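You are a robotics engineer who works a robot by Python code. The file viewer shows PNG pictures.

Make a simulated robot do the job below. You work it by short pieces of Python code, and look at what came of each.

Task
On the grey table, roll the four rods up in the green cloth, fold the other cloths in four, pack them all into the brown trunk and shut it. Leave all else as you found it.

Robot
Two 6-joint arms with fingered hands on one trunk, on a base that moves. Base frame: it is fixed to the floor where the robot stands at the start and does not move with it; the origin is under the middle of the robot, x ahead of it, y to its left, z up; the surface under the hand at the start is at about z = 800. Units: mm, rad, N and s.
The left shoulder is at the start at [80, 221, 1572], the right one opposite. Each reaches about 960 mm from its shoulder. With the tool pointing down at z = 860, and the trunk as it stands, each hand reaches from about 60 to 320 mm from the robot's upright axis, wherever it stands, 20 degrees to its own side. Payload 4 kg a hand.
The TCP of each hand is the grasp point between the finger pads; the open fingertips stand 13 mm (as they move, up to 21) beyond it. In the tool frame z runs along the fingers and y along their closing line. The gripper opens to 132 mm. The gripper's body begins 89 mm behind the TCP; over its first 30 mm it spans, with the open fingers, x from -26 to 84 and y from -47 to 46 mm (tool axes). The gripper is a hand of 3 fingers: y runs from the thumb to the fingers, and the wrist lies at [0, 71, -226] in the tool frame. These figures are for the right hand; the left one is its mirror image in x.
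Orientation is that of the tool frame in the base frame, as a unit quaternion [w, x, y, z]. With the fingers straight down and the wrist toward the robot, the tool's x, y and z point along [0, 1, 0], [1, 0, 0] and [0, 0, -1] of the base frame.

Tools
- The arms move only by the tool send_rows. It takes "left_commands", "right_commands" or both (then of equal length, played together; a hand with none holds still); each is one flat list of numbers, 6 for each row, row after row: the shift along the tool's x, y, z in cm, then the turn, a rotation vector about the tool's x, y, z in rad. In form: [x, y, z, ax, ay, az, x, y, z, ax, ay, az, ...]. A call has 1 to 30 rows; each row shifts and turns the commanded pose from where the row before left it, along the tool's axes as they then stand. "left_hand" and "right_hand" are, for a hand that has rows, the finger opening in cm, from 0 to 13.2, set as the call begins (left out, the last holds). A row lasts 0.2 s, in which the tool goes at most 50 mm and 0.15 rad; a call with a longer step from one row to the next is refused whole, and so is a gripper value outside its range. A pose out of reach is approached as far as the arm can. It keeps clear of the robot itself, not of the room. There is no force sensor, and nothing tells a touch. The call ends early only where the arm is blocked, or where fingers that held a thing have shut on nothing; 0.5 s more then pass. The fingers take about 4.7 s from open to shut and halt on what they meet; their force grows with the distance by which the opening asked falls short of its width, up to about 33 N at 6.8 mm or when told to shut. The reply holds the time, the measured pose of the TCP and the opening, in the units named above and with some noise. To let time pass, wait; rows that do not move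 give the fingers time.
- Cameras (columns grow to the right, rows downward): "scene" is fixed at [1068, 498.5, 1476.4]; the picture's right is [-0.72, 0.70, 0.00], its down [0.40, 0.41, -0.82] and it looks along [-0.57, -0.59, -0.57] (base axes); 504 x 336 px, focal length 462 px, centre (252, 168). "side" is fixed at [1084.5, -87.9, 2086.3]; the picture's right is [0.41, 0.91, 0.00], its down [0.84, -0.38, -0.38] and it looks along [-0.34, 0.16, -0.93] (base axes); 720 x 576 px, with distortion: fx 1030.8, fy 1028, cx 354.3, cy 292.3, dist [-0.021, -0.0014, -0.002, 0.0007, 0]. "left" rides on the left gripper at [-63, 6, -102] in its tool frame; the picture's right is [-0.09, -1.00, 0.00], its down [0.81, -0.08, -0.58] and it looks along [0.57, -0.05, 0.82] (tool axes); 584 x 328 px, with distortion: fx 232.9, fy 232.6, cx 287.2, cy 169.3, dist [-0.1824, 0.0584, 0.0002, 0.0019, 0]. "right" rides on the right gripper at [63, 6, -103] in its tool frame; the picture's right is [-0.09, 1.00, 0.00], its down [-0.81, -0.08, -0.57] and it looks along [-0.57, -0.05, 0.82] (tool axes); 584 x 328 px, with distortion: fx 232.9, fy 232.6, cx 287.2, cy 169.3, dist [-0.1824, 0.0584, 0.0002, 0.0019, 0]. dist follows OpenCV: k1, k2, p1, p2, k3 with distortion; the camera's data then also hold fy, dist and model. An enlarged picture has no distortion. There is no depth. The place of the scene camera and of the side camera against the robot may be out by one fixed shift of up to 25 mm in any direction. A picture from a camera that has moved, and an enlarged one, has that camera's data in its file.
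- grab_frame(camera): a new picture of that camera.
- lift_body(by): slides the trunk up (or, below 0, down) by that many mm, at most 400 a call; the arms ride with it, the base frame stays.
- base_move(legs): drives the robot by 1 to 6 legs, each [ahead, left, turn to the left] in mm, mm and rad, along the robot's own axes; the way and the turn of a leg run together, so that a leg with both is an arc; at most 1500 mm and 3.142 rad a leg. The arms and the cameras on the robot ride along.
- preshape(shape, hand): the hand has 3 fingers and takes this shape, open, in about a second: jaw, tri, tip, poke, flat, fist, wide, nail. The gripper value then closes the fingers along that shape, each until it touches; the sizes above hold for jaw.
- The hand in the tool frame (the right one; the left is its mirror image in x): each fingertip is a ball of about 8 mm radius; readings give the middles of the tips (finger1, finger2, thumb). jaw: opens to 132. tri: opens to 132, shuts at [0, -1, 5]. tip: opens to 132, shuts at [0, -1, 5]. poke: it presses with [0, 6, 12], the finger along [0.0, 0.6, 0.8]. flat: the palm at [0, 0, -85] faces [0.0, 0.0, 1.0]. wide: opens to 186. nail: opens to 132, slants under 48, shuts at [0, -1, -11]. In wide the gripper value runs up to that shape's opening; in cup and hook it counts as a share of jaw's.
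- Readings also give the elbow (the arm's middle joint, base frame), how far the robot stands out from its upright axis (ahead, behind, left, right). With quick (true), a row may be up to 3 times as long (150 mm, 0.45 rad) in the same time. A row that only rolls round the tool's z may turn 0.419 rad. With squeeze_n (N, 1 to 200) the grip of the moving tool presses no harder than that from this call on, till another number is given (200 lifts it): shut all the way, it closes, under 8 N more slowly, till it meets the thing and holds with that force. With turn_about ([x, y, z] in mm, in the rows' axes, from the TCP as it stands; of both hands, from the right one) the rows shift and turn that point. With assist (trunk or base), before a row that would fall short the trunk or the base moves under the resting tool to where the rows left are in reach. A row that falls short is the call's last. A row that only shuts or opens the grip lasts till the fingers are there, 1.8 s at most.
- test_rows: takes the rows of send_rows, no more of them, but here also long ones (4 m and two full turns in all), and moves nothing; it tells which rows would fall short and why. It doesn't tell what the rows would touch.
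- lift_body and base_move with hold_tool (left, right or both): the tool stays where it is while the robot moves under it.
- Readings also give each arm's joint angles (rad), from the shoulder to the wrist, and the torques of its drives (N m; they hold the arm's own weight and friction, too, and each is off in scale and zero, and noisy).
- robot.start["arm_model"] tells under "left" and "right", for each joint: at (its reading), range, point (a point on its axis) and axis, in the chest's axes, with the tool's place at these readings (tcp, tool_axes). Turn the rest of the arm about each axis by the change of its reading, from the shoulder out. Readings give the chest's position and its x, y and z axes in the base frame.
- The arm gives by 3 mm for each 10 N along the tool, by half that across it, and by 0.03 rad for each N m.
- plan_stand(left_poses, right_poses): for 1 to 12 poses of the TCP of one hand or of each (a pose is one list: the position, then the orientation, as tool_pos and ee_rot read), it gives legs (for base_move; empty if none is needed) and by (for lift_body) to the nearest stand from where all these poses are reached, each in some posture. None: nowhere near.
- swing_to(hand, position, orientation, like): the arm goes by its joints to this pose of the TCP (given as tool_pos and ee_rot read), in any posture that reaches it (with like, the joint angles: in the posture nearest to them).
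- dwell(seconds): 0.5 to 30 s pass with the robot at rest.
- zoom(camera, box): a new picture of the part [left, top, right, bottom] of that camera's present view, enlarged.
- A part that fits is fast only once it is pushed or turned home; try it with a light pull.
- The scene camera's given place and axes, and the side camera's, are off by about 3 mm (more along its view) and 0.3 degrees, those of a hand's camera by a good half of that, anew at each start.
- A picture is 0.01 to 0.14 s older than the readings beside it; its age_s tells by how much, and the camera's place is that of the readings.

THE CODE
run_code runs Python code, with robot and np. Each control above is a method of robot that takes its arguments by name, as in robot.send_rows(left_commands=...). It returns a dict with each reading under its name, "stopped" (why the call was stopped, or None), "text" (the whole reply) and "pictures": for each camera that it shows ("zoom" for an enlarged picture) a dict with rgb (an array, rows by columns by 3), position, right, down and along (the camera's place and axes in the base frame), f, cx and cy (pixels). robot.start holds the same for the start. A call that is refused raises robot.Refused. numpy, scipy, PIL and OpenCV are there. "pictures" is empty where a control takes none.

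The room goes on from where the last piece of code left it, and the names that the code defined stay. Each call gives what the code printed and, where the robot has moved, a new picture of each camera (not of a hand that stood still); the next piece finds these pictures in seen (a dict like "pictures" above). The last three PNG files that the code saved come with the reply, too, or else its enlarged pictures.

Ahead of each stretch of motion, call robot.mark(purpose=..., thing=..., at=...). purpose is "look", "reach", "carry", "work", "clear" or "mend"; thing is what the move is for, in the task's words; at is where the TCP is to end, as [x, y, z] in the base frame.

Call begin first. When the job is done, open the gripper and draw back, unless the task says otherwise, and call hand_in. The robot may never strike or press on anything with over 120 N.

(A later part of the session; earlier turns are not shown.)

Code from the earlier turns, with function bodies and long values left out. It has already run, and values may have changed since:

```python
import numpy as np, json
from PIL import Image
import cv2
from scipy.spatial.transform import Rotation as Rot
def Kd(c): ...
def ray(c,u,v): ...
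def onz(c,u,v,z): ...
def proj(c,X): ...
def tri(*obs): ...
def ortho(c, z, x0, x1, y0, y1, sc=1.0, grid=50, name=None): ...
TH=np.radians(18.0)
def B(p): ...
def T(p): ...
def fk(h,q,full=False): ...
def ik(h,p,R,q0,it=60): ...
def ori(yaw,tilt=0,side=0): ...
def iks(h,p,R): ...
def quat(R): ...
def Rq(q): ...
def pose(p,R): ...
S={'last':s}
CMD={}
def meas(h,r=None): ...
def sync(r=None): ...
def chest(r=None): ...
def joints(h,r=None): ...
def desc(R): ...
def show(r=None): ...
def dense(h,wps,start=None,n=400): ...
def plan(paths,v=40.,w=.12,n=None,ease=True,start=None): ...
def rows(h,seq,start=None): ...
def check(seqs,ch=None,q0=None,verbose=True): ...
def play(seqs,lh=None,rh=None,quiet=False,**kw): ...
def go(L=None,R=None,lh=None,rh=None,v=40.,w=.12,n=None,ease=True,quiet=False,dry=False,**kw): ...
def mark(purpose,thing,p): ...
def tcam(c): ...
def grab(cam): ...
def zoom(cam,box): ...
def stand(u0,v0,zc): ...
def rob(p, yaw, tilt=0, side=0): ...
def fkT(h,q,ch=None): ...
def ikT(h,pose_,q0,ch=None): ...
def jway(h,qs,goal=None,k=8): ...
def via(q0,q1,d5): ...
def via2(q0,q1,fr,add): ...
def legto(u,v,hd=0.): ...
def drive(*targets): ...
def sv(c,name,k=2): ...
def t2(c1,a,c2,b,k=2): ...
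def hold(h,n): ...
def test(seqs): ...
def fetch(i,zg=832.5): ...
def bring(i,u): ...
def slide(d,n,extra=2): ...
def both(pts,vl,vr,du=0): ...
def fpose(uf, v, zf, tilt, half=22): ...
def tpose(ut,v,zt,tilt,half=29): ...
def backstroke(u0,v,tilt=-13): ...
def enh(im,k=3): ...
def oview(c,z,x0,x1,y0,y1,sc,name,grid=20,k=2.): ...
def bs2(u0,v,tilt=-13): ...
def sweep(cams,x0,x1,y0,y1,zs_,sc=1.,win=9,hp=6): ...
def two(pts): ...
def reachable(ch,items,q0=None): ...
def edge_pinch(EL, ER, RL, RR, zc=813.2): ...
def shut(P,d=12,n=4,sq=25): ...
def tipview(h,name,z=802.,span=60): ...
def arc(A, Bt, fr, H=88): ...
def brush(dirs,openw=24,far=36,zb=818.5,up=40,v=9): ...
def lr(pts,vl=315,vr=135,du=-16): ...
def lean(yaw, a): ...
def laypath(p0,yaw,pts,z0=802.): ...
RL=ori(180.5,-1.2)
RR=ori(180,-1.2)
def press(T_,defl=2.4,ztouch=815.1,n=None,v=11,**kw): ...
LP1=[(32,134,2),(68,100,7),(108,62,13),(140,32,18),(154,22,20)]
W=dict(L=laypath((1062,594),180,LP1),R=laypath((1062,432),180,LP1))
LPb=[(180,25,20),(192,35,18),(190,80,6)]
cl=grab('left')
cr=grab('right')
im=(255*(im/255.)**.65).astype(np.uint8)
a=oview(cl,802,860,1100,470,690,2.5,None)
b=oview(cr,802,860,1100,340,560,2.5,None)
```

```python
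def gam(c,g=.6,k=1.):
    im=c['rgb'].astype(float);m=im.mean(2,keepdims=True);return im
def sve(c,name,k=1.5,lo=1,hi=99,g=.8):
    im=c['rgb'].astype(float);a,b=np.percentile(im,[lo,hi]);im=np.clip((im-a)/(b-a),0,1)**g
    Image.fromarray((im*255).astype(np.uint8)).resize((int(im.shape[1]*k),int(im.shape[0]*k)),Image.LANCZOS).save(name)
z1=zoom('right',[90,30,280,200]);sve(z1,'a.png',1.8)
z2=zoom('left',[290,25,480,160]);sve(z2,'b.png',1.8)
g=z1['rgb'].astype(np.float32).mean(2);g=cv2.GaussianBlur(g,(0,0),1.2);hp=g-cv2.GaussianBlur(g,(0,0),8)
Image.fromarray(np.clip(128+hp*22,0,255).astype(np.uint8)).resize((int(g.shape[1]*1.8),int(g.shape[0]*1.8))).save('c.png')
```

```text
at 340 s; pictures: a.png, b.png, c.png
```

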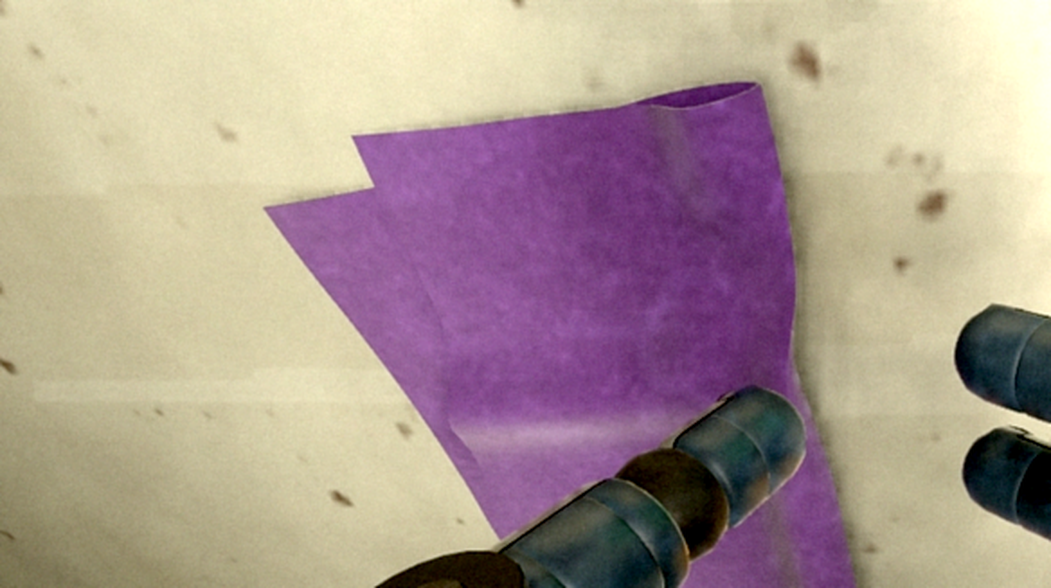

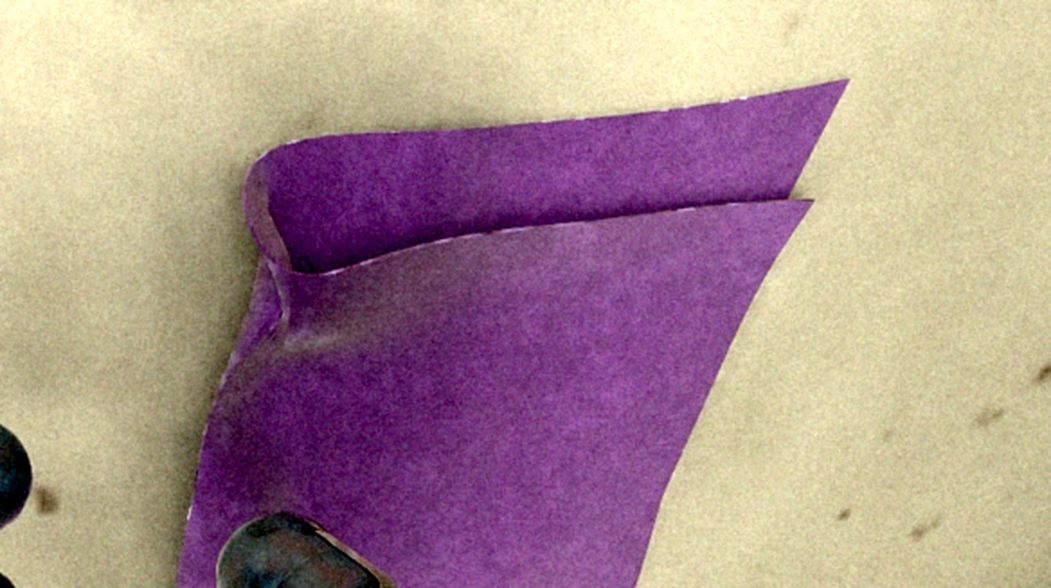

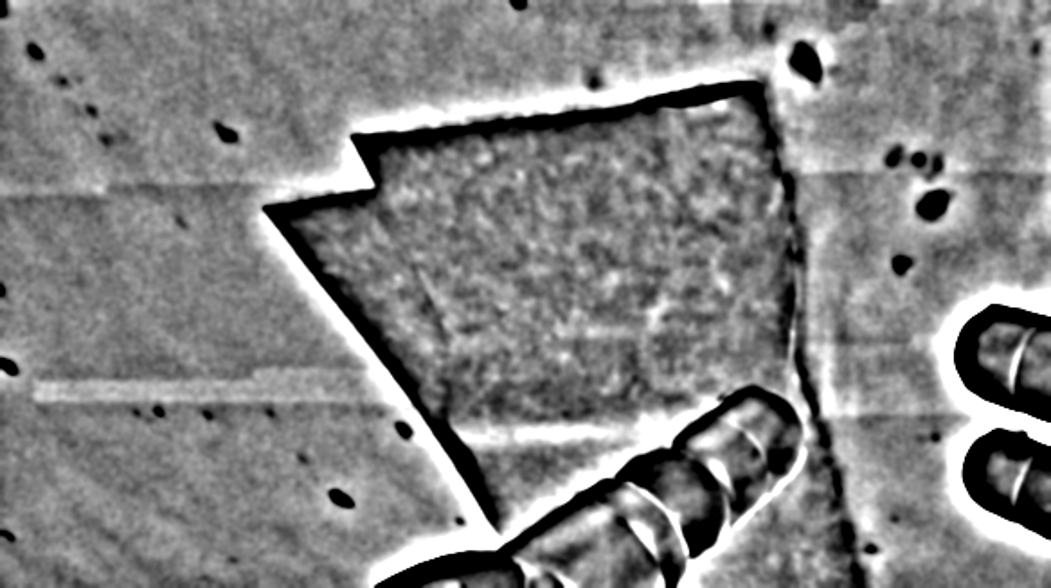

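```python
ch=stand(430,740,1472)
reachable(ch,[('right',[985,407,815],ori(90)),('right',[970,520,875],ori(90)),('right',[970,640,822],ori(90,0,-10)),('right',[970,680,870],ori(90)),('left',[1093,912,815],ori(185)),('left',[880,912,820],ori(188)),('right',[1093,715,815],ori(180)),('right',[880,715,820],ori(180))])
W=dict(L=[([1085,662,890],ori(186,-1))],R=[([985,407,872],ori(90))])
go(**W,dry=True)
mark('mend','purple cloth',[985,407,815])
go(**W,quiet=True)
r=robot.base_move(legs=[legto(430,740)],hold_tool='right');sync(r);show(r)
x,y,hd=r['robot x, y, heading'];print('base',T([x,y,0]).round(1),np.degrees(hd-TH).round(2))
cl=grab('left');cr=grab('right')
oview(cl,802,820,1160,640,1000,2.2,'a.png');oview(cr,803,870,1090,340,700,3,'c.png');
```

```text
right [985, 407, 815] yaw 90 tilt 0 side 0 err 0.0 [ 0.09  0.29  1.14 -0.71 -1.41 -1.55]
right [970, 520, 875] yaw 90 tilt 0 side 0 err 0.0 [-0.15  0.23  1.4  -0.7  -1.72 -1.49]
right [970, 640, 822] yaw 90 tilt 0 side -10 err 0.0 [-0.46  0.43  0.9  -0.77 -1.76 -1.09]
right [970, 680, 870] yaw 90 tilt 0 side 0 err 0.0 [-0.47  0.38  1.17 -0.64 -1.85 -1.19]
left [1093, 912, 815] yaw -175 tilt 0 side 0 err 0.0 [-0.11  0.42  0.94 -0.2  -0.69 -2.84]
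left [880, 912, 820] yaw -172 tilt 0 side 0 err 0.0 [-0.19 -0.19  1.72 -0.27 -0.88 -2.7 ]
right [1093, 715, 815] yaw 180 tilt 0 side 0 err 0.0 [-0.36  0.57  0.7  -0.39 -0.65 -2.54]
right [880, 715, 820] yaw 180 tilt 0 side 0 err 0.0 [-0.58 -0.05  1.59 -0.44 -0.97 -2.42]
left 16 rows; ik err 0.0 margins [1.47 0.95 0.68 2.52 1.02 0.13] max dq 0.07 end [-0.11  0.39  1.22 -0.17 -0.95 -2.88]
right 16 rows; ik err 0.0 margins [1.33 1.   0.72 2.13 0.2  0.54] max dq 0.11 end [-0.4   0.41  1.14 -0.65 -1.81 -1.24]
t 352.1 stopped stopped in leg 1: the robot was blocked (the scanner: something stands in the base's way); the commanded pose is now the measured one
  left [1088.9  899.4  889.9] yaw -174 tilt -1 side -0 err [0. 0. 0.] open 25.5 tips [[-11.7, 21.4, 4.9], [12.3, 21.2, 6.1], [0.6, -23.6, 4.3]] q [-0.11  0.36  1.26 -0.16 -0.96 -2.88]
  right [985.5 410.7 872.2] yaw 90 tilt -0 side -0 err [0. 0. 0.] open 26.0 tips [[12.1, 21.5, 5.1], [-12.6, 21.4, 5.6], [0.1, -21.6, 4.0]] q [ 0.06  0.26  1.36 -0.7  -1.58 -1.65]
base [427.7 726.2   0. ] -0.24
at 352 s; pictures: scene, right, left, side, a.png, c.png
```

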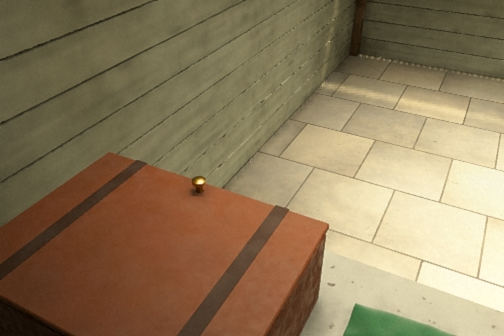

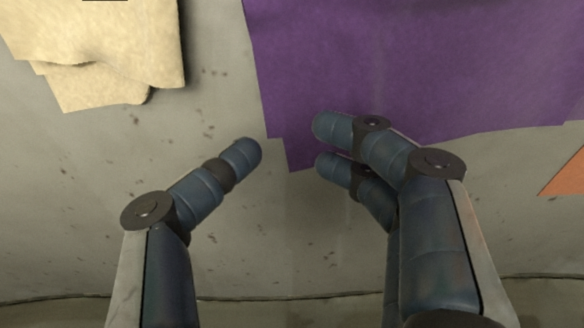

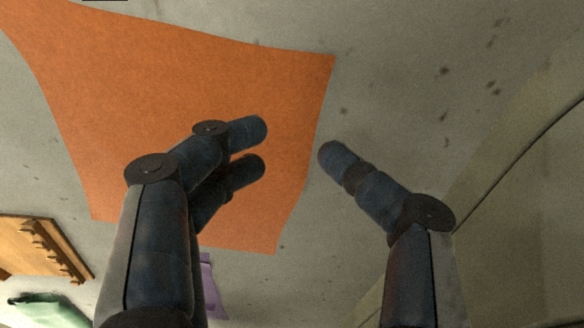

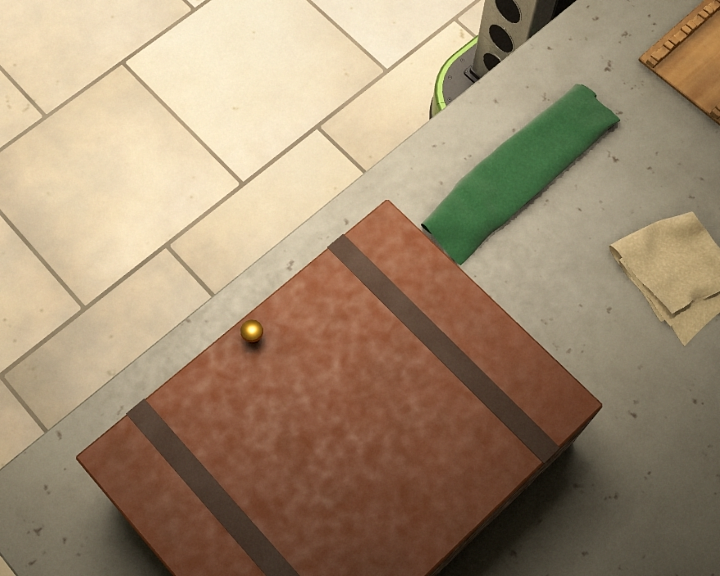

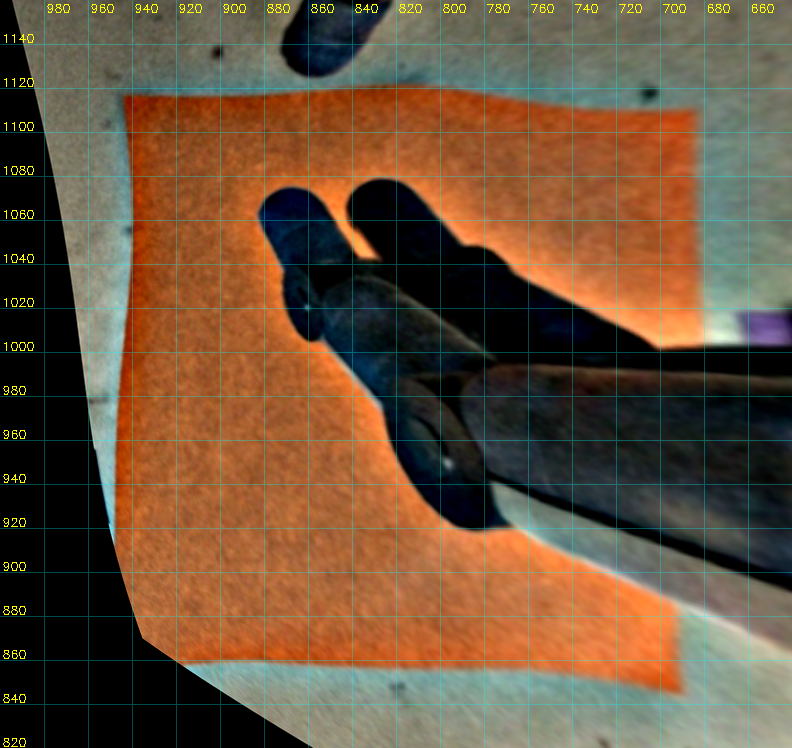

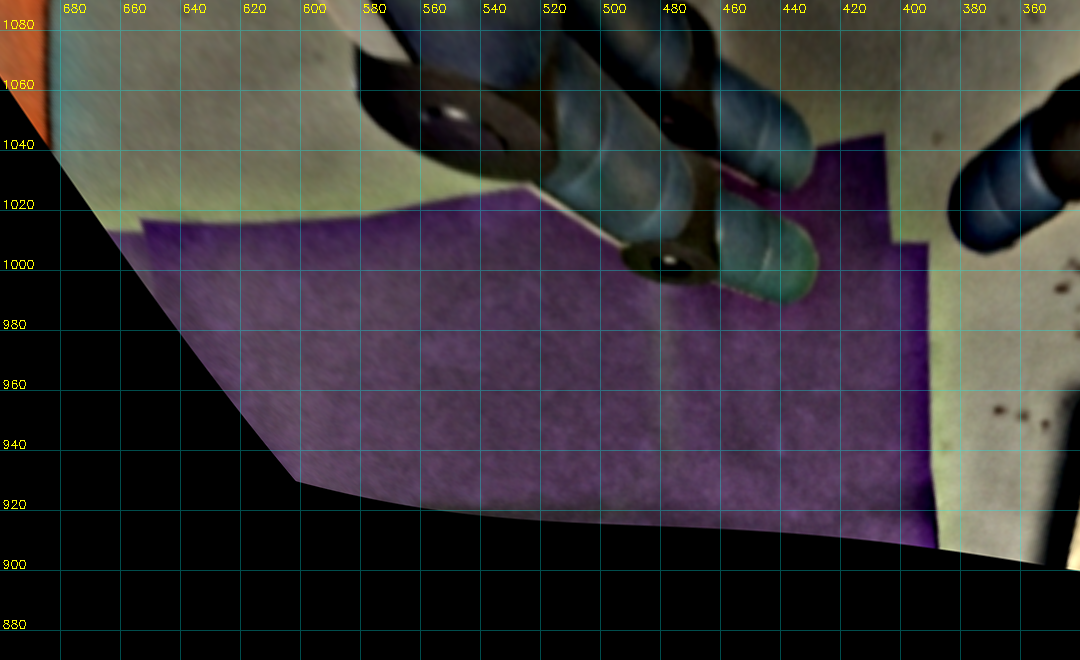

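```python
Rq=ori(90,0,3.5)
go(R=[([982,412.5,836],Rq)],v=11,quiet=True)
press({'right':(982,412.5,Rq)},defl=1.9,ztouch=815.6)
play(slide({'right':[0,12,-.3]},4,2),rh=0,squeeze_n=25)
go(R=[([988,428,838],Rq)],v=8)
cr=grab('right');oview(cr,803,870,1090,340,700,3,'c.png');
z1=zoom('right',[190,0,400,220]);sve(z1,'a.png',1.8,g=.6)
```

```text
Traceback (most recent call last):
  File "code101", line 3, in <module>
    press({'right':(982,412.5,Rq)},defl=1.9,ztouch=815.6)
    ~~~~~^^^^^^^^^^^^^^^^^^^^^^^^^^^^^^^^^^^^^^^^^^^^^^^^
  File "code94", line 3, in press
    free={h:np.clip((meas(h)[0]-CMD[h][0]),-1.5,1.5) for h in T_}
                     ~~~~^^^
  File "code7", line 7, in meas
    r=r or S['last'];return T(r[h+'_tool_pos']),RT.T@Rq(r[h+'_ee_rot'])
                                                     ~~^^^^^^^^^^^^^^^^
TypeError: 'numpy.ndarray' object is not callable
at 354 s; pictures: scene, right, side
```

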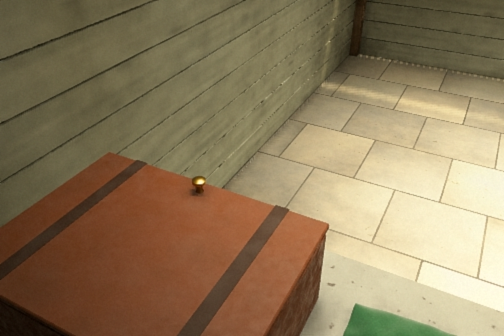

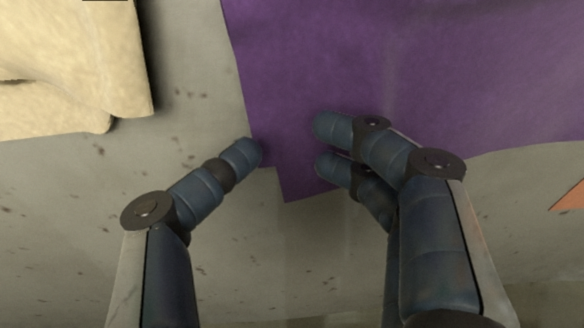

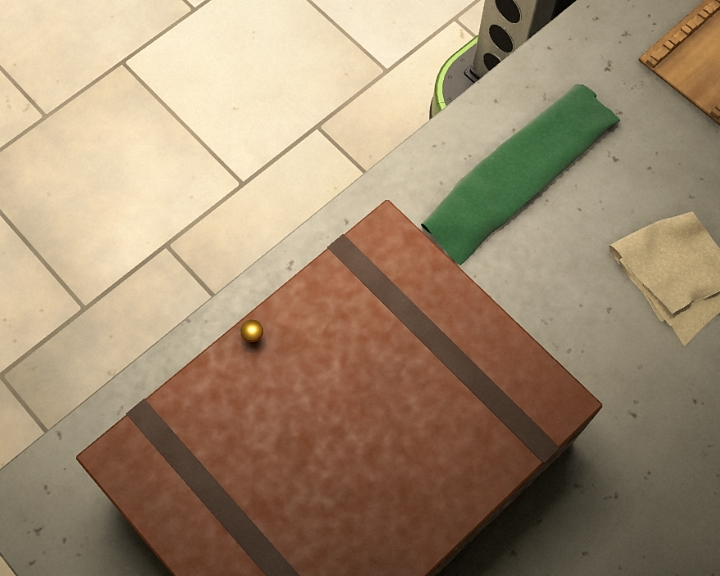

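```python
Rpin=Rq
def Rq(q): return Rot.from_quat([q[1],q[2],q[3],q[0]]).as_matrix()
import types
def gl(code):
    s=set(code.co_names)
    for c in code.co_consts:
        if isinstance(c,types.CodeType): s|=gl(c)
    return s
used=set()
for k,f in list(globals().items()):
    if isinstance(f,types.FunctionType) and f.__globals__ is globals(): used|={n for n in gl(f.__code__) if n in globals()}
print(sorted(used))
show()
press({'right':(982,412.5,Rpin)},defl=1.9,ztouch=815.6)
play(slide({'right':[0,12,-.3]},4,2),rh=0,squeeze_n=25)
go(R=[([988,428,838],Rpin)],v=8)
cr=grab('right');oview(cr,803,870,1090,340,700,3,'c.png');
z1=zoom('right',[190,0,400,220]);sve(z1,'a.png',1.8,g=.6)
```

```text
['AM', 'B', 'CMD', 'Image', 'JI', 'Kd', 'LIM', 'PchipInterpolator', 'RL', 'RODV', 'RR', 'RT', 'RU', 'Rot', 'Rput', 'Rq', 'Rrod', 'S', 'Slerp', 'T', 'TH', 'check', 'chest', 'cv2', 'dense', 'desc', 'enh', 'fk', 'fkT', 'gl', 'go', 'grab', 'hold', 'ik', 'ikT', 'joints', 'lean', 'legto', 'mark', 'meas', 'np', 'ori', 'ortho', 'plan', 'play', 'proj', 'quat', 'r_', 'ray', 'robot', 'rows', 'show', 'slide', 'sync', 'tcam', 'tpose', 'tri', 'types', 'zoom']
t 353.7 stopped None
  left [1089.   899.5  889.8] yaw -174 tilt -1 side -0 err [ 0.   0.1 -0.1] open 25.5 tips [[-11.7, 21.4, 4.9], [12.3, 21.2, 6.1], [0.6, -23.6, 4.3]] q [-0.11  0.36  1.26 -0.16 -0.96 -2.88]
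  right [982.  413.  836.1] yaw 90 tilt 0 side 3 err [-0.   0.5  0.1] open 26.0 tips [[12.1, 21.5, 5.1], [-12.6, 21.4, 5.6], [0.1, -21.6, 4.0]] q [ 0.08  0.26  1.28 -0.64 -1.49 -1.61]
right free [-0.   0.5  0.1] cmd z 813.6 meas [982.3 411.6 815.7] give 2.0
t 356.8 stopped None
  left [1089.   899.6  889.8] yaw -174 tilt -1 side -0 err [ 0.1  0.2 -0.1] open 25.5 tips [[-11.7, 21.4, 4.9], [12.3, 21.2, 6.1], [0.6, -23.6, 4.3]] q [-0.11  0.37  1.26 -0.16 -0.96 -2.88]
  right [983.1 423.6 815.4] yaw 90 tilt 0 side 3 err [ 1.1 -0.4  2.1] open 0.0 tips [[11.7, 1.8, 3.7], [-12.6, 3.1, 5.0], [-0.3, -8.5, 3.5]] q [ 0.06  0.27  1.2  -0.64 -1.44 -1.55]
t 358.6 stopped None
  left [1089.   899.5  889.9] yaw -174 tilt -1 side -0 err [0.  0.1 0. ] open 25.5 tips [[-11.7, 21.4, 4.9], [12.3, 21.2, 6.1], [0.6, -23.6, 4.3]] q [-0.11  0.36  1.27 -0.16 -0.96 -2.88]
  right [987.7 428.4 837.7] yaw 90 tilt 0 side 3 err [-0.3  0.4 -0.3] open 0.0 tips [[11.4, 1.2, 3.9], [-11.9, 2.3, 6.0], [-0.2, -6.8, 2.7]] q [ 0.05  0.27  1.26 -0.64 -1.51 -1.58]
at 359 s; pictures: scene, right, side, c.png, a.png
```

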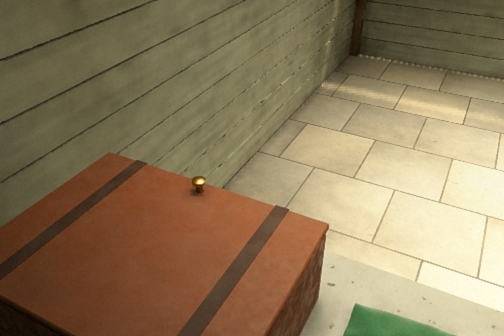

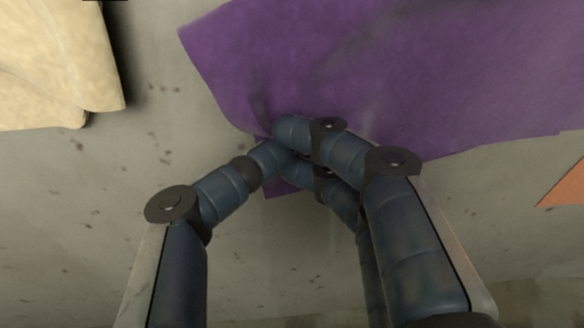

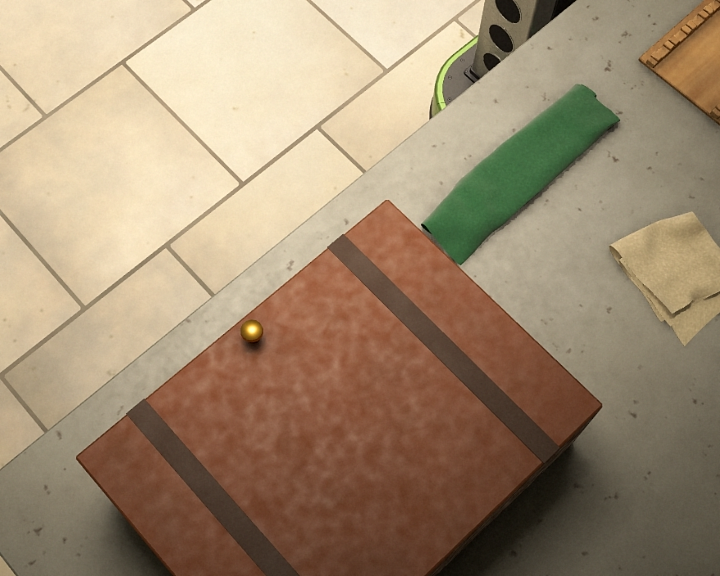

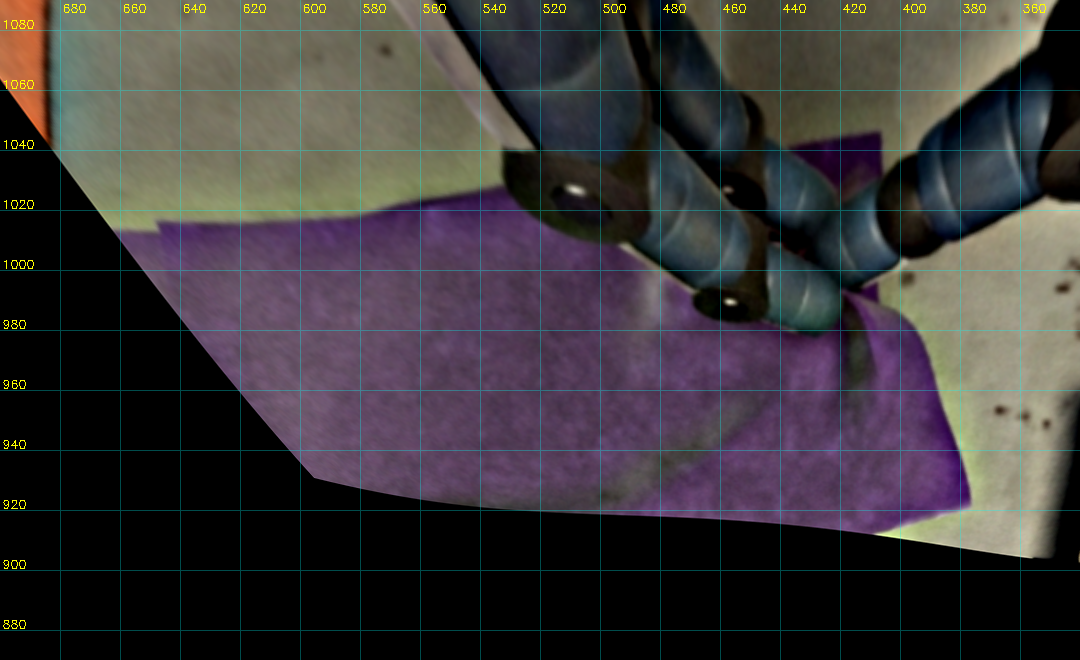

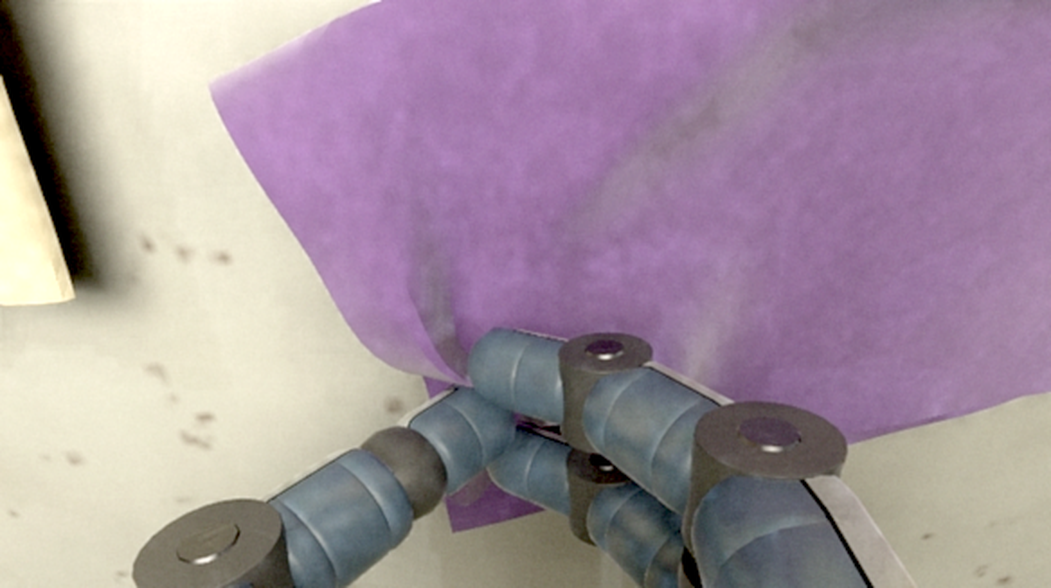

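```python
go(R=[([1005,434,834],Rpin),([1020,437,819],Rpin)],v=7)
cr=grab('right');oview(cr,803,890,1110,340,700,3,'c.png');
z1=zoom('right',[190,0,400,240]);sve(z1,'a.png',1.8,g=.6)
z2=zoom('left',[150,220,300,328]);sve(z2,'b.png',1.8,g=.6)
```

```text
t 361.2 stopped None
  left [1089.   899.5  889.9] yaw -174 tilt -1 side -0 err [0.  0.1 0. ] open 25.5 tips [[-11.7, 21.4, 4.9], [12.3, 21.2, 6.1], [0.6, -23.6, 4.3]] q [-0.11  0.36  1.27 -0.16 -0.96 -2.88]
  right [1020.3  437.7  818.9] yaw 90 tilt 0 side 3 err [ 0.3  0.7 -0.1] open 0.0 tips [[11.4, 1.2, 3.9], [-11.9, 2.3, 6.0], [-0.4, -7.4, 1.7]] q [ 0.03  0.38  1.04 -0.64 -1.43 -1.5 ]
at 361 s; pictures: scene, right, side, c.png, a.png, b.png
```

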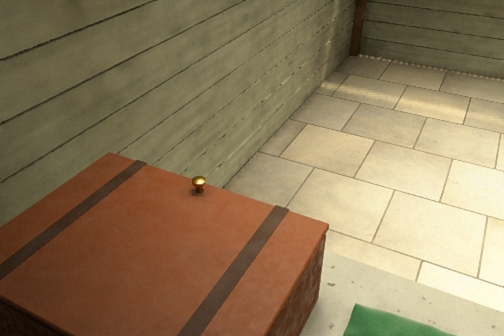

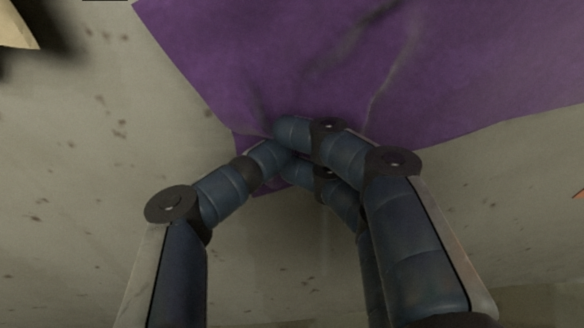

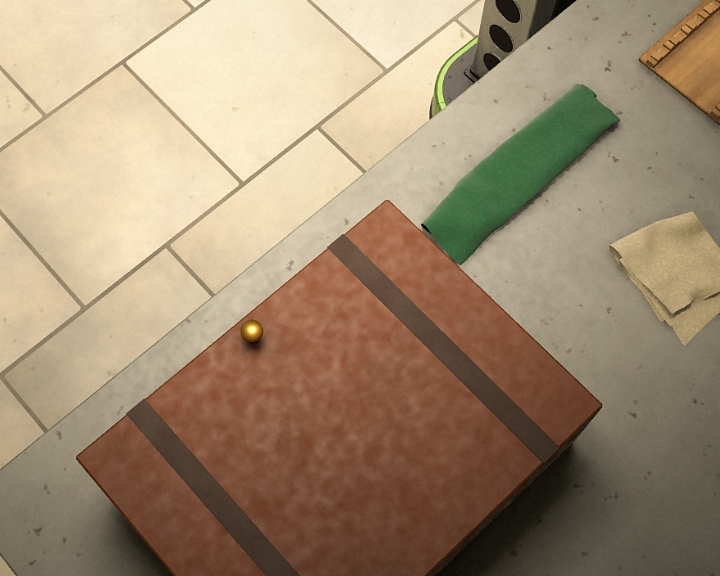

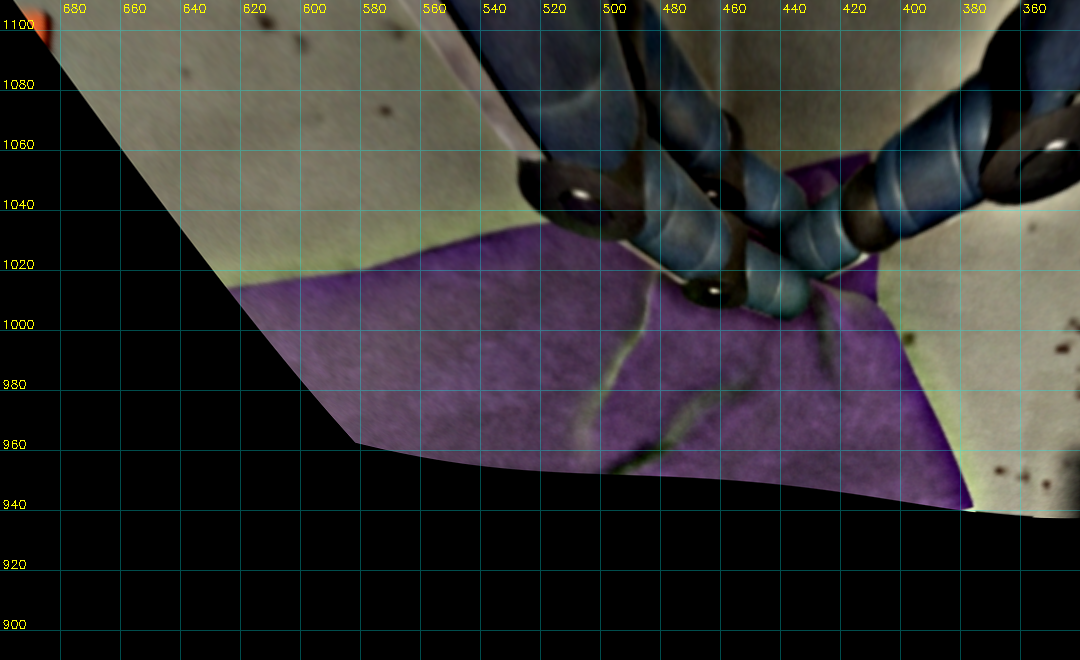

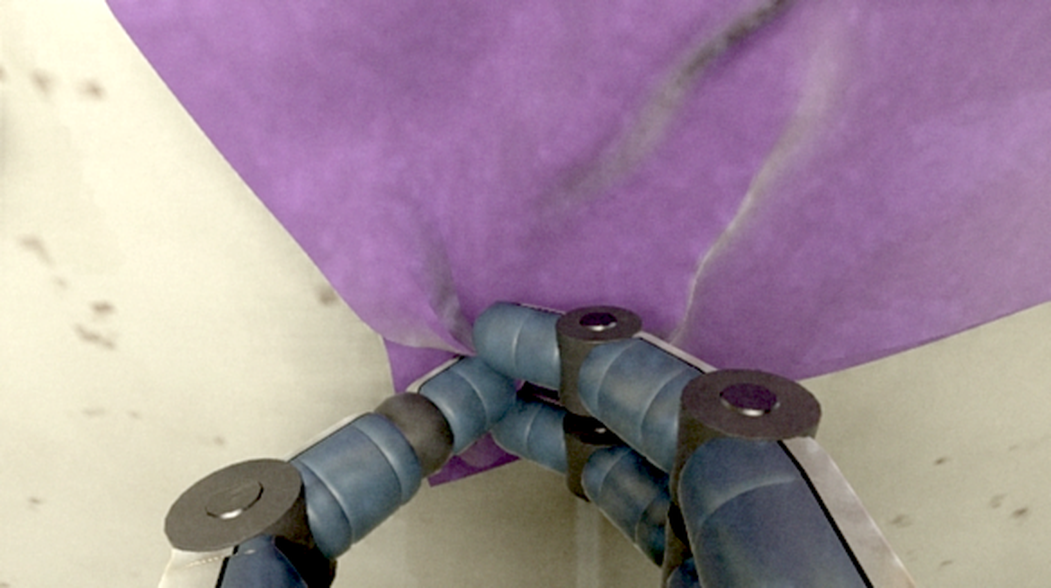

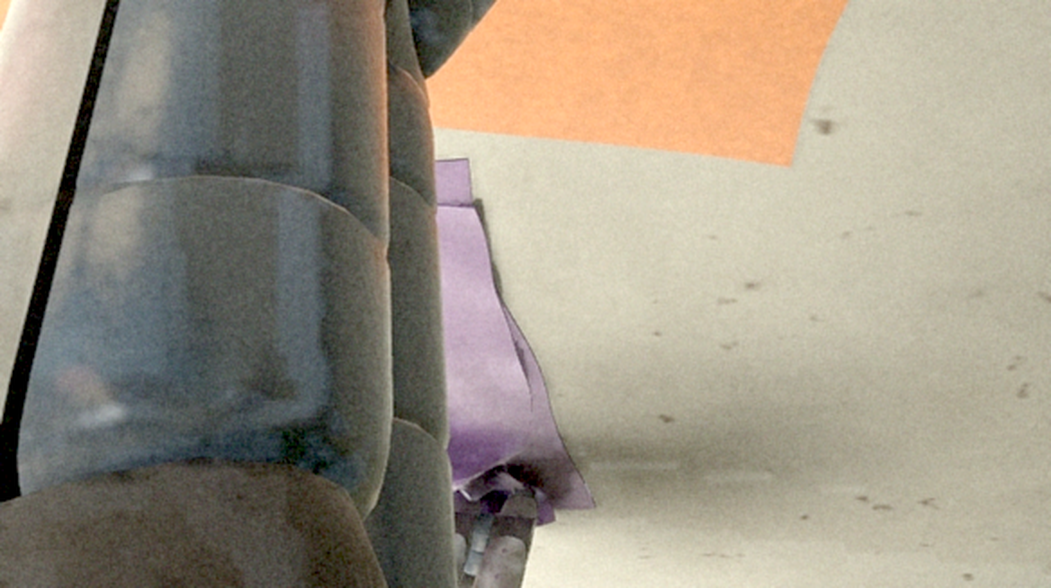

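```python
go(R=[([1029,436,818],Rpin)],v=5,quiet=True)
play(slide({'right':[0,-12,0]},4,1),rh=30,quiet=True)
mark('reach','purple cloth',[995,418,815])
go(R=[([1027,422,845],Rpin),([1005,422,876],Rpin),([985,425,880],Rpin)],v=16)
cr=grab('right');oview(cr,803,890,1110,340,700,3,'c.png');
z1=zoom('right',[190,0,450,220]);sve(z1,'a.png',1.8,g=.6)
z2=zoom('left',[150,220,300,328]);sve(z2,'b.png',1.8,g=.6)
```

```text
t 365.5 stopped None
  left [1088.8  899.5  890. ] yaw -174 tilt -1 side -0 err [-0.1  0.   0.1] open 25.5 tips [[-11.7, 21.4, 4.9], [12.3, 21.2, 6.1], [0.6, -23.6, 4.3]] q [-0.11  0.36  1.26 -0.16 -0.96 -2.88]
  right [985.3 425.2 880.2] yaw 90 tilt 0 side 4 err [0.3 0.2 0.2] open 30.5 tips [[11.8, 23.1, 5.8], [-11.8, 23.0, 4.6], [-0.2, -25.2, 3.3]] q [ 0.06  0.25  1.41 -0.64 -1.61 -1.66]
at 365 s; pictures: scene, right, side, c.png, a.png, b.png
```

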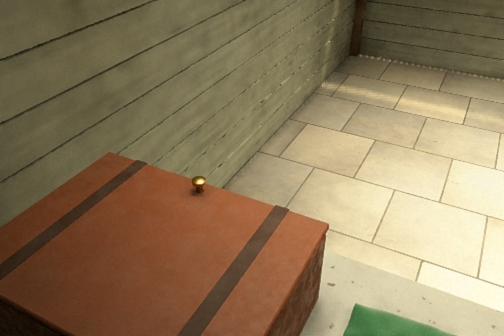

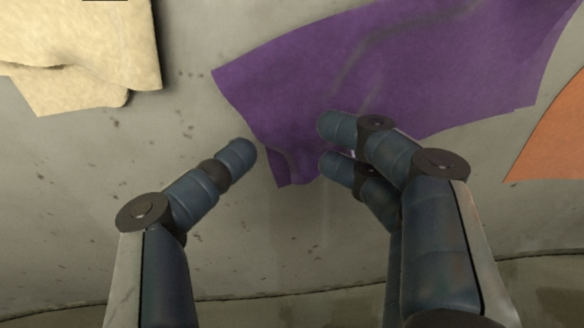

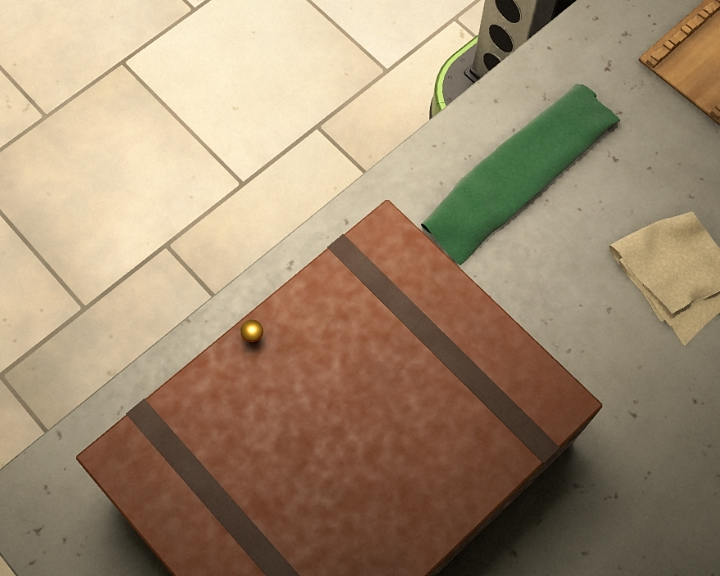

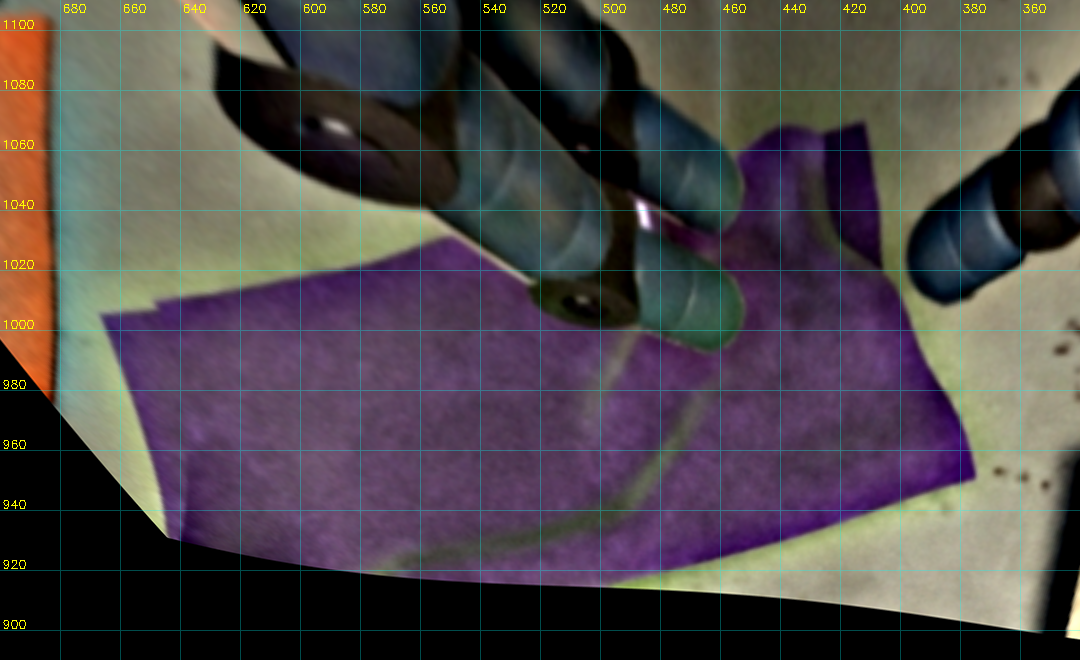

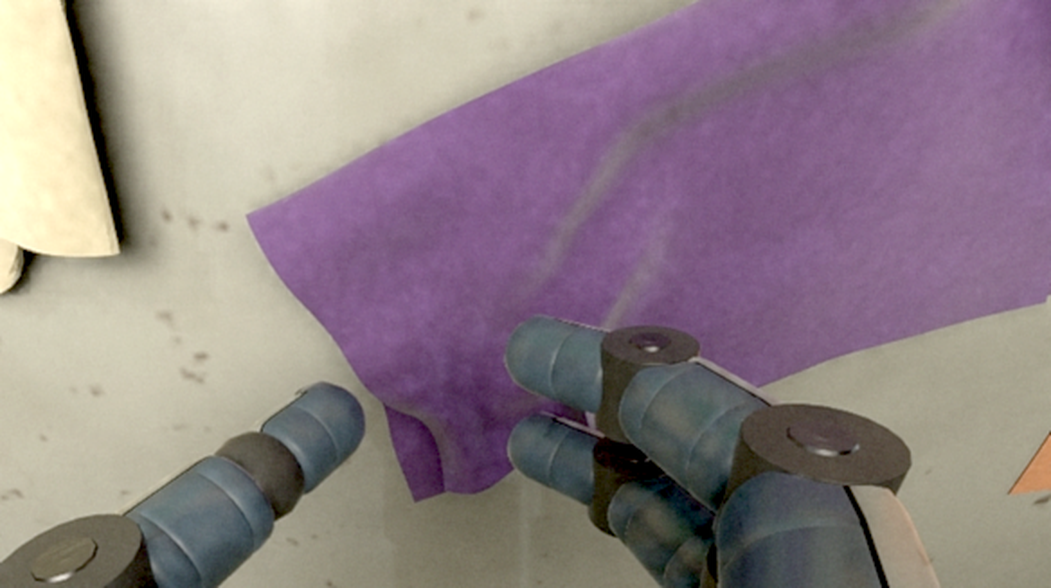

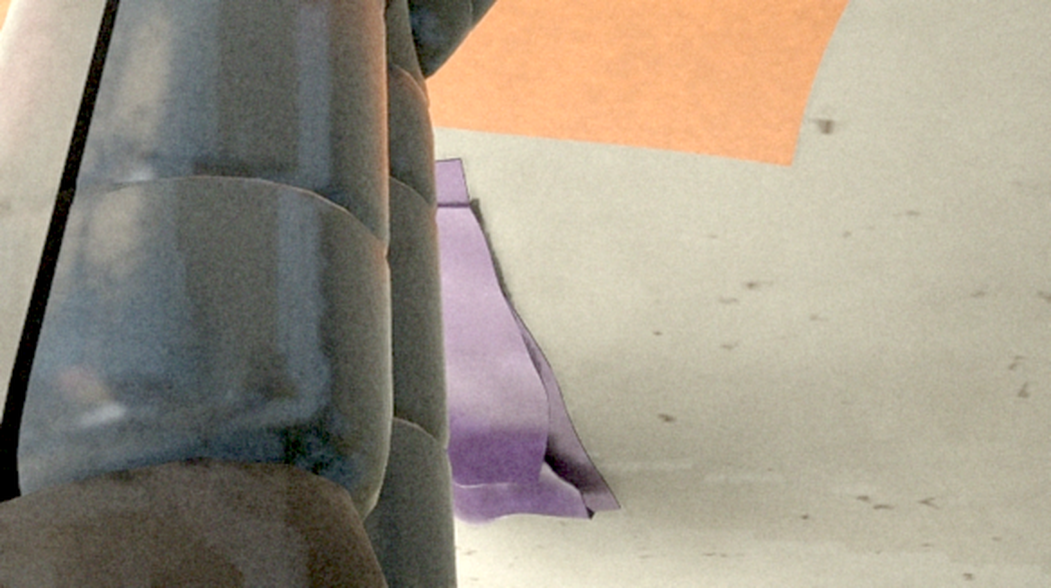

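```python
def ydir(yaw): return np.array([np.cos(np.radians(yaw)),np.sin(np.radians(yaw)),0])
def push_pinch(h,E,yaw,off=5,defl=3.0,ztouch=814.8,l0=4.7,l1=14,sl=17,n=6):
    e=ydir(yaw);th=-S['last'][h+'_fingertips'][2][1]
    p=np.array([E[0],E[1],0])+e*(th-off)
    play(plan({h:[([p[0],p[1],838],lean(yaw,-l0))]},v=12),quiet=True)
    press({h:(p[0],p[1],lean(yaw,-l0))},defl=defl,ztouch=ztouch)
    p0=CMD[h][0].copy();seq=[]
    for k in range(n+1):
        f=min(1,(k+1)/n);seq.append((p0+e*sl*f,lean(yaw,-(l0+(l1-l0)*f**1.6))))
    return play({h:seq},squeeze_n=25,**{('lh' if h=='left' else 'rh'):0})
print(desc(lean(90,-4.7)))
push_pinch('right',(1010,401),106)
mark('work','purple cloth',[958,625,821])
p=CMD['right'][0]+ydir(106)*10;p[2]=842
go(R=[(p,lean(106,-10))],v=8)
cr=grab('right');oview(cr,803,890,1110,340,700,3,'c.png');
z1=zoom('right',[170,0,430,240]);sve(z1,'a.png',1.8,g=.6)
z2=zoom('left',[150,220,300,328]);sve(z2,'b.png',1.8,g=.6)
```

```text
yaw 90 tilt 0 side 5
right free [ 0.3 -0.2  0.2] cmd z 811.6 meas [1004.6  419.8  815.7] give 3.9
t 370.8 stopped None
  left [1088.8  899.7  890.1] yaw -174 tilt -1 side -0 err [-0.1  0.3  0.2] open 25.5 tips [[-11.7, 21.4, 4.9], [12.3, 21.2, 6.1], [0.6, -23.6, 4.3]] q [-0.11  0.37  1.26 -0.16 -0.96 -2.88]
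  right [1001.4  436.1  815.2] yaw 106 tilt -4 side 13 err [ 1.9 -0.9  3.6] open 0.0 tips [[11.4, 2.2, 4.6], [-12.5, 2.6, 5.9], [-0.1, -9.8, 2.7]] q [ 0.12  0.32  1.14 -0.44 -1.3  -1.88]
t 372.7 stopped None
  left [1089.   899.5  890. ] yaw -174 tilt -1 side -0 err [0.  0.1 0.1] open 25.5 tips [[-11.7, 21.4, 4.9], [12.3, 21.2, 6.1], [0.6, -23.6, 4.3]] q [-0.11  0.36  1.27 -0.16 -0.96 -2.88]
  right [996.2 446.2 841.3] yaw 106 tilt -3 side 10 err [-0.5 -0.4 -0.7] open 0.0 tips [[12.5, 1.2, 5.5], [-11.6, 2.8, 4.6], [-0.1, -9.8, 2.7]] q [ 0.07  0.27  1.28 -0.5  -1.38 -1.87]
at 373 s; pictures: scene, right, side, c.png, a.png, b.png
```

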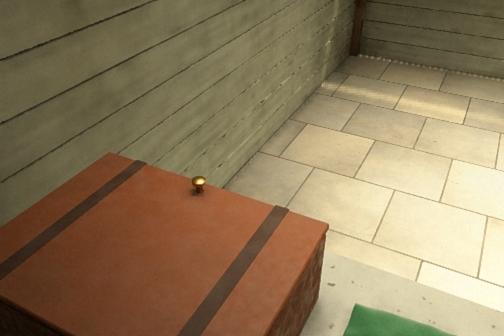

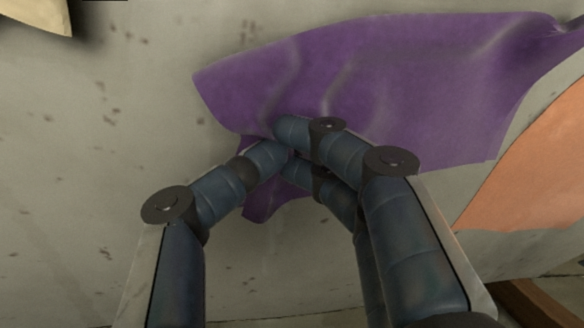

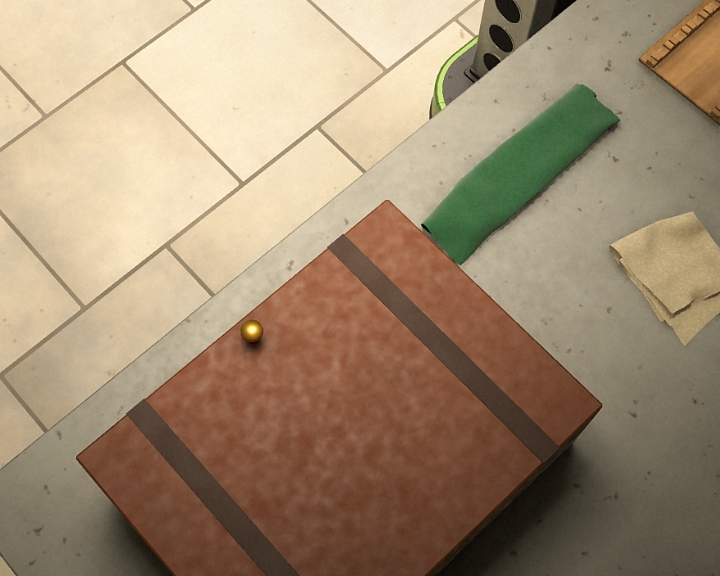

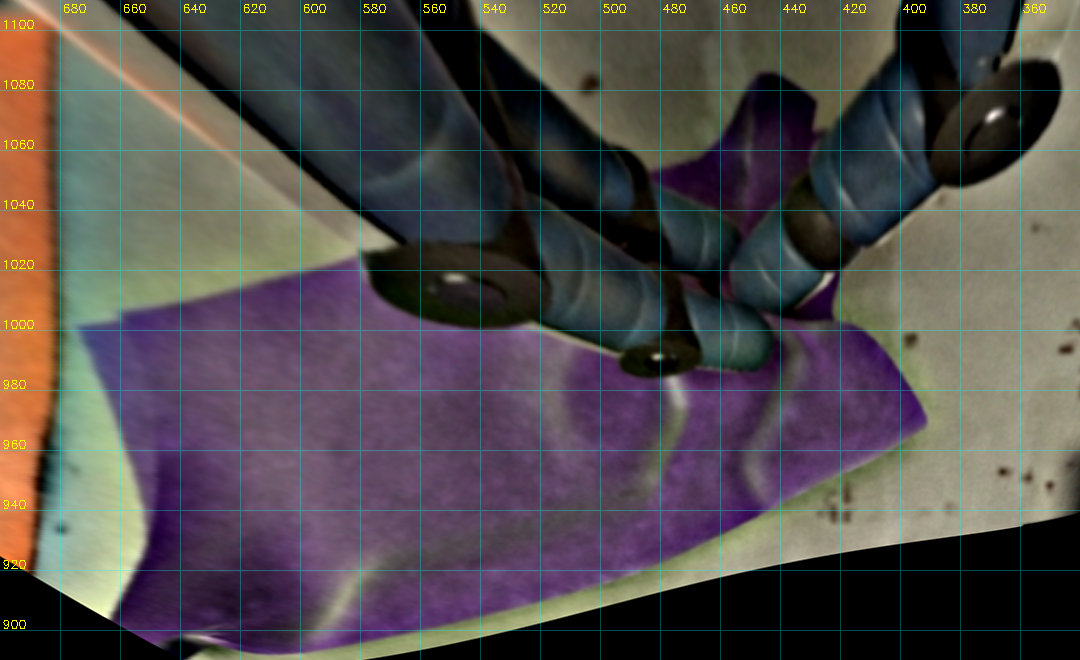

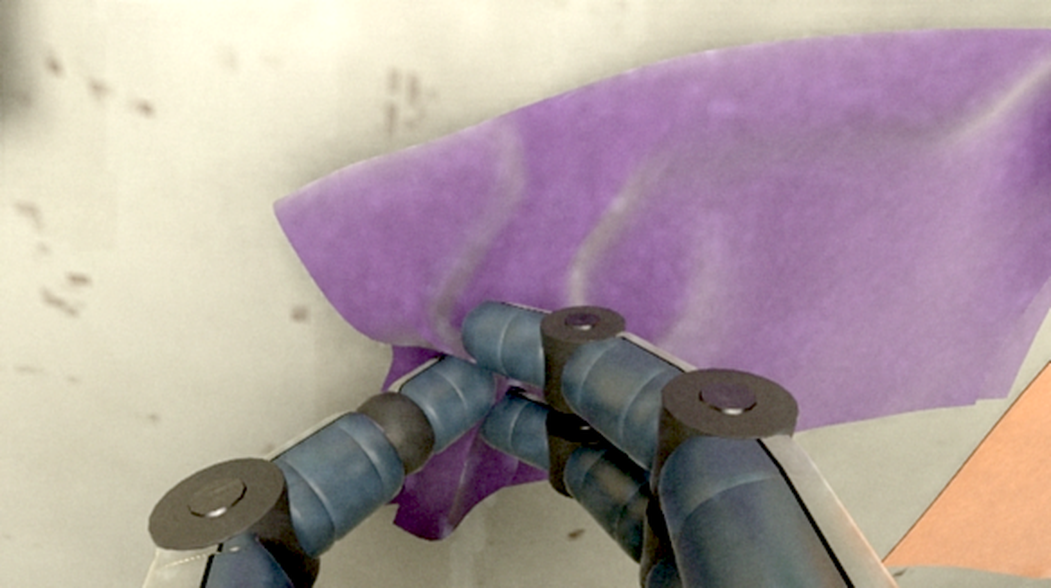

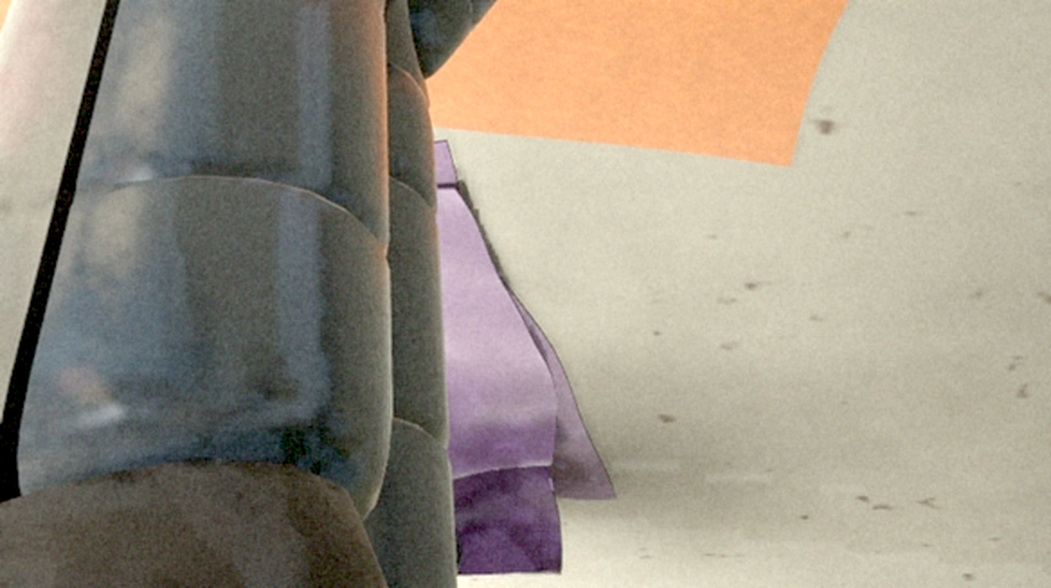

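```python
mark('mend','purple cloth',[1002,430,818])
go(R=[([1003,440,818],lean(106,-4))],v=8,quiet=True)
play(slide({'right':-ydir(106)*14},4,1),rh=34,quiet=True)
mark('reach','purple cloth',[985,535,815])
go(R=[([1006,428,846],lean(106,-3)),([990,480,880],lean(105,-2)),([972,525,882],lean(105,-1))],v=20)
cr=grab('right');oview(cr,803,860,1110,340,720,2.8,'c.png');
z1=zoom('right',[90,0,520,240]);sve(z1,'a.png',1.8,g=.6)
z2=zoom('left',[150,220,300,328]);sve(z2,'b.png',1.8,g=.6)
```

```text
t 378.2 stopped None
  left [1089.   899.7  889.8] yaw -174 tilt -1 side -0 err [ 0.1  0.3 -0.1] open 25.5 tips [[-11.7, 21.4, 4.9], [12.3, 21.2, 6.1], [0.6, -23.6, 4.3]] q [-0.11  0.37  1.26 -0.16 -0.96 -2.88]
  right [972.2 524.9 881.5] yaw 105 tilt -0 side 1 err [ 0.2 -0.1 -0.5] open 35.0 tips [[11.7, 24.8, 4.7], [-12.2, 26.6, 4.7], [0.1, -26.7, 4.1]] q [-0.18  0.18  1.49 -0.68 -1.6  -1.7 ]
at 378 s; pictures: scene, right, side, c.png, a.png, b.png
```

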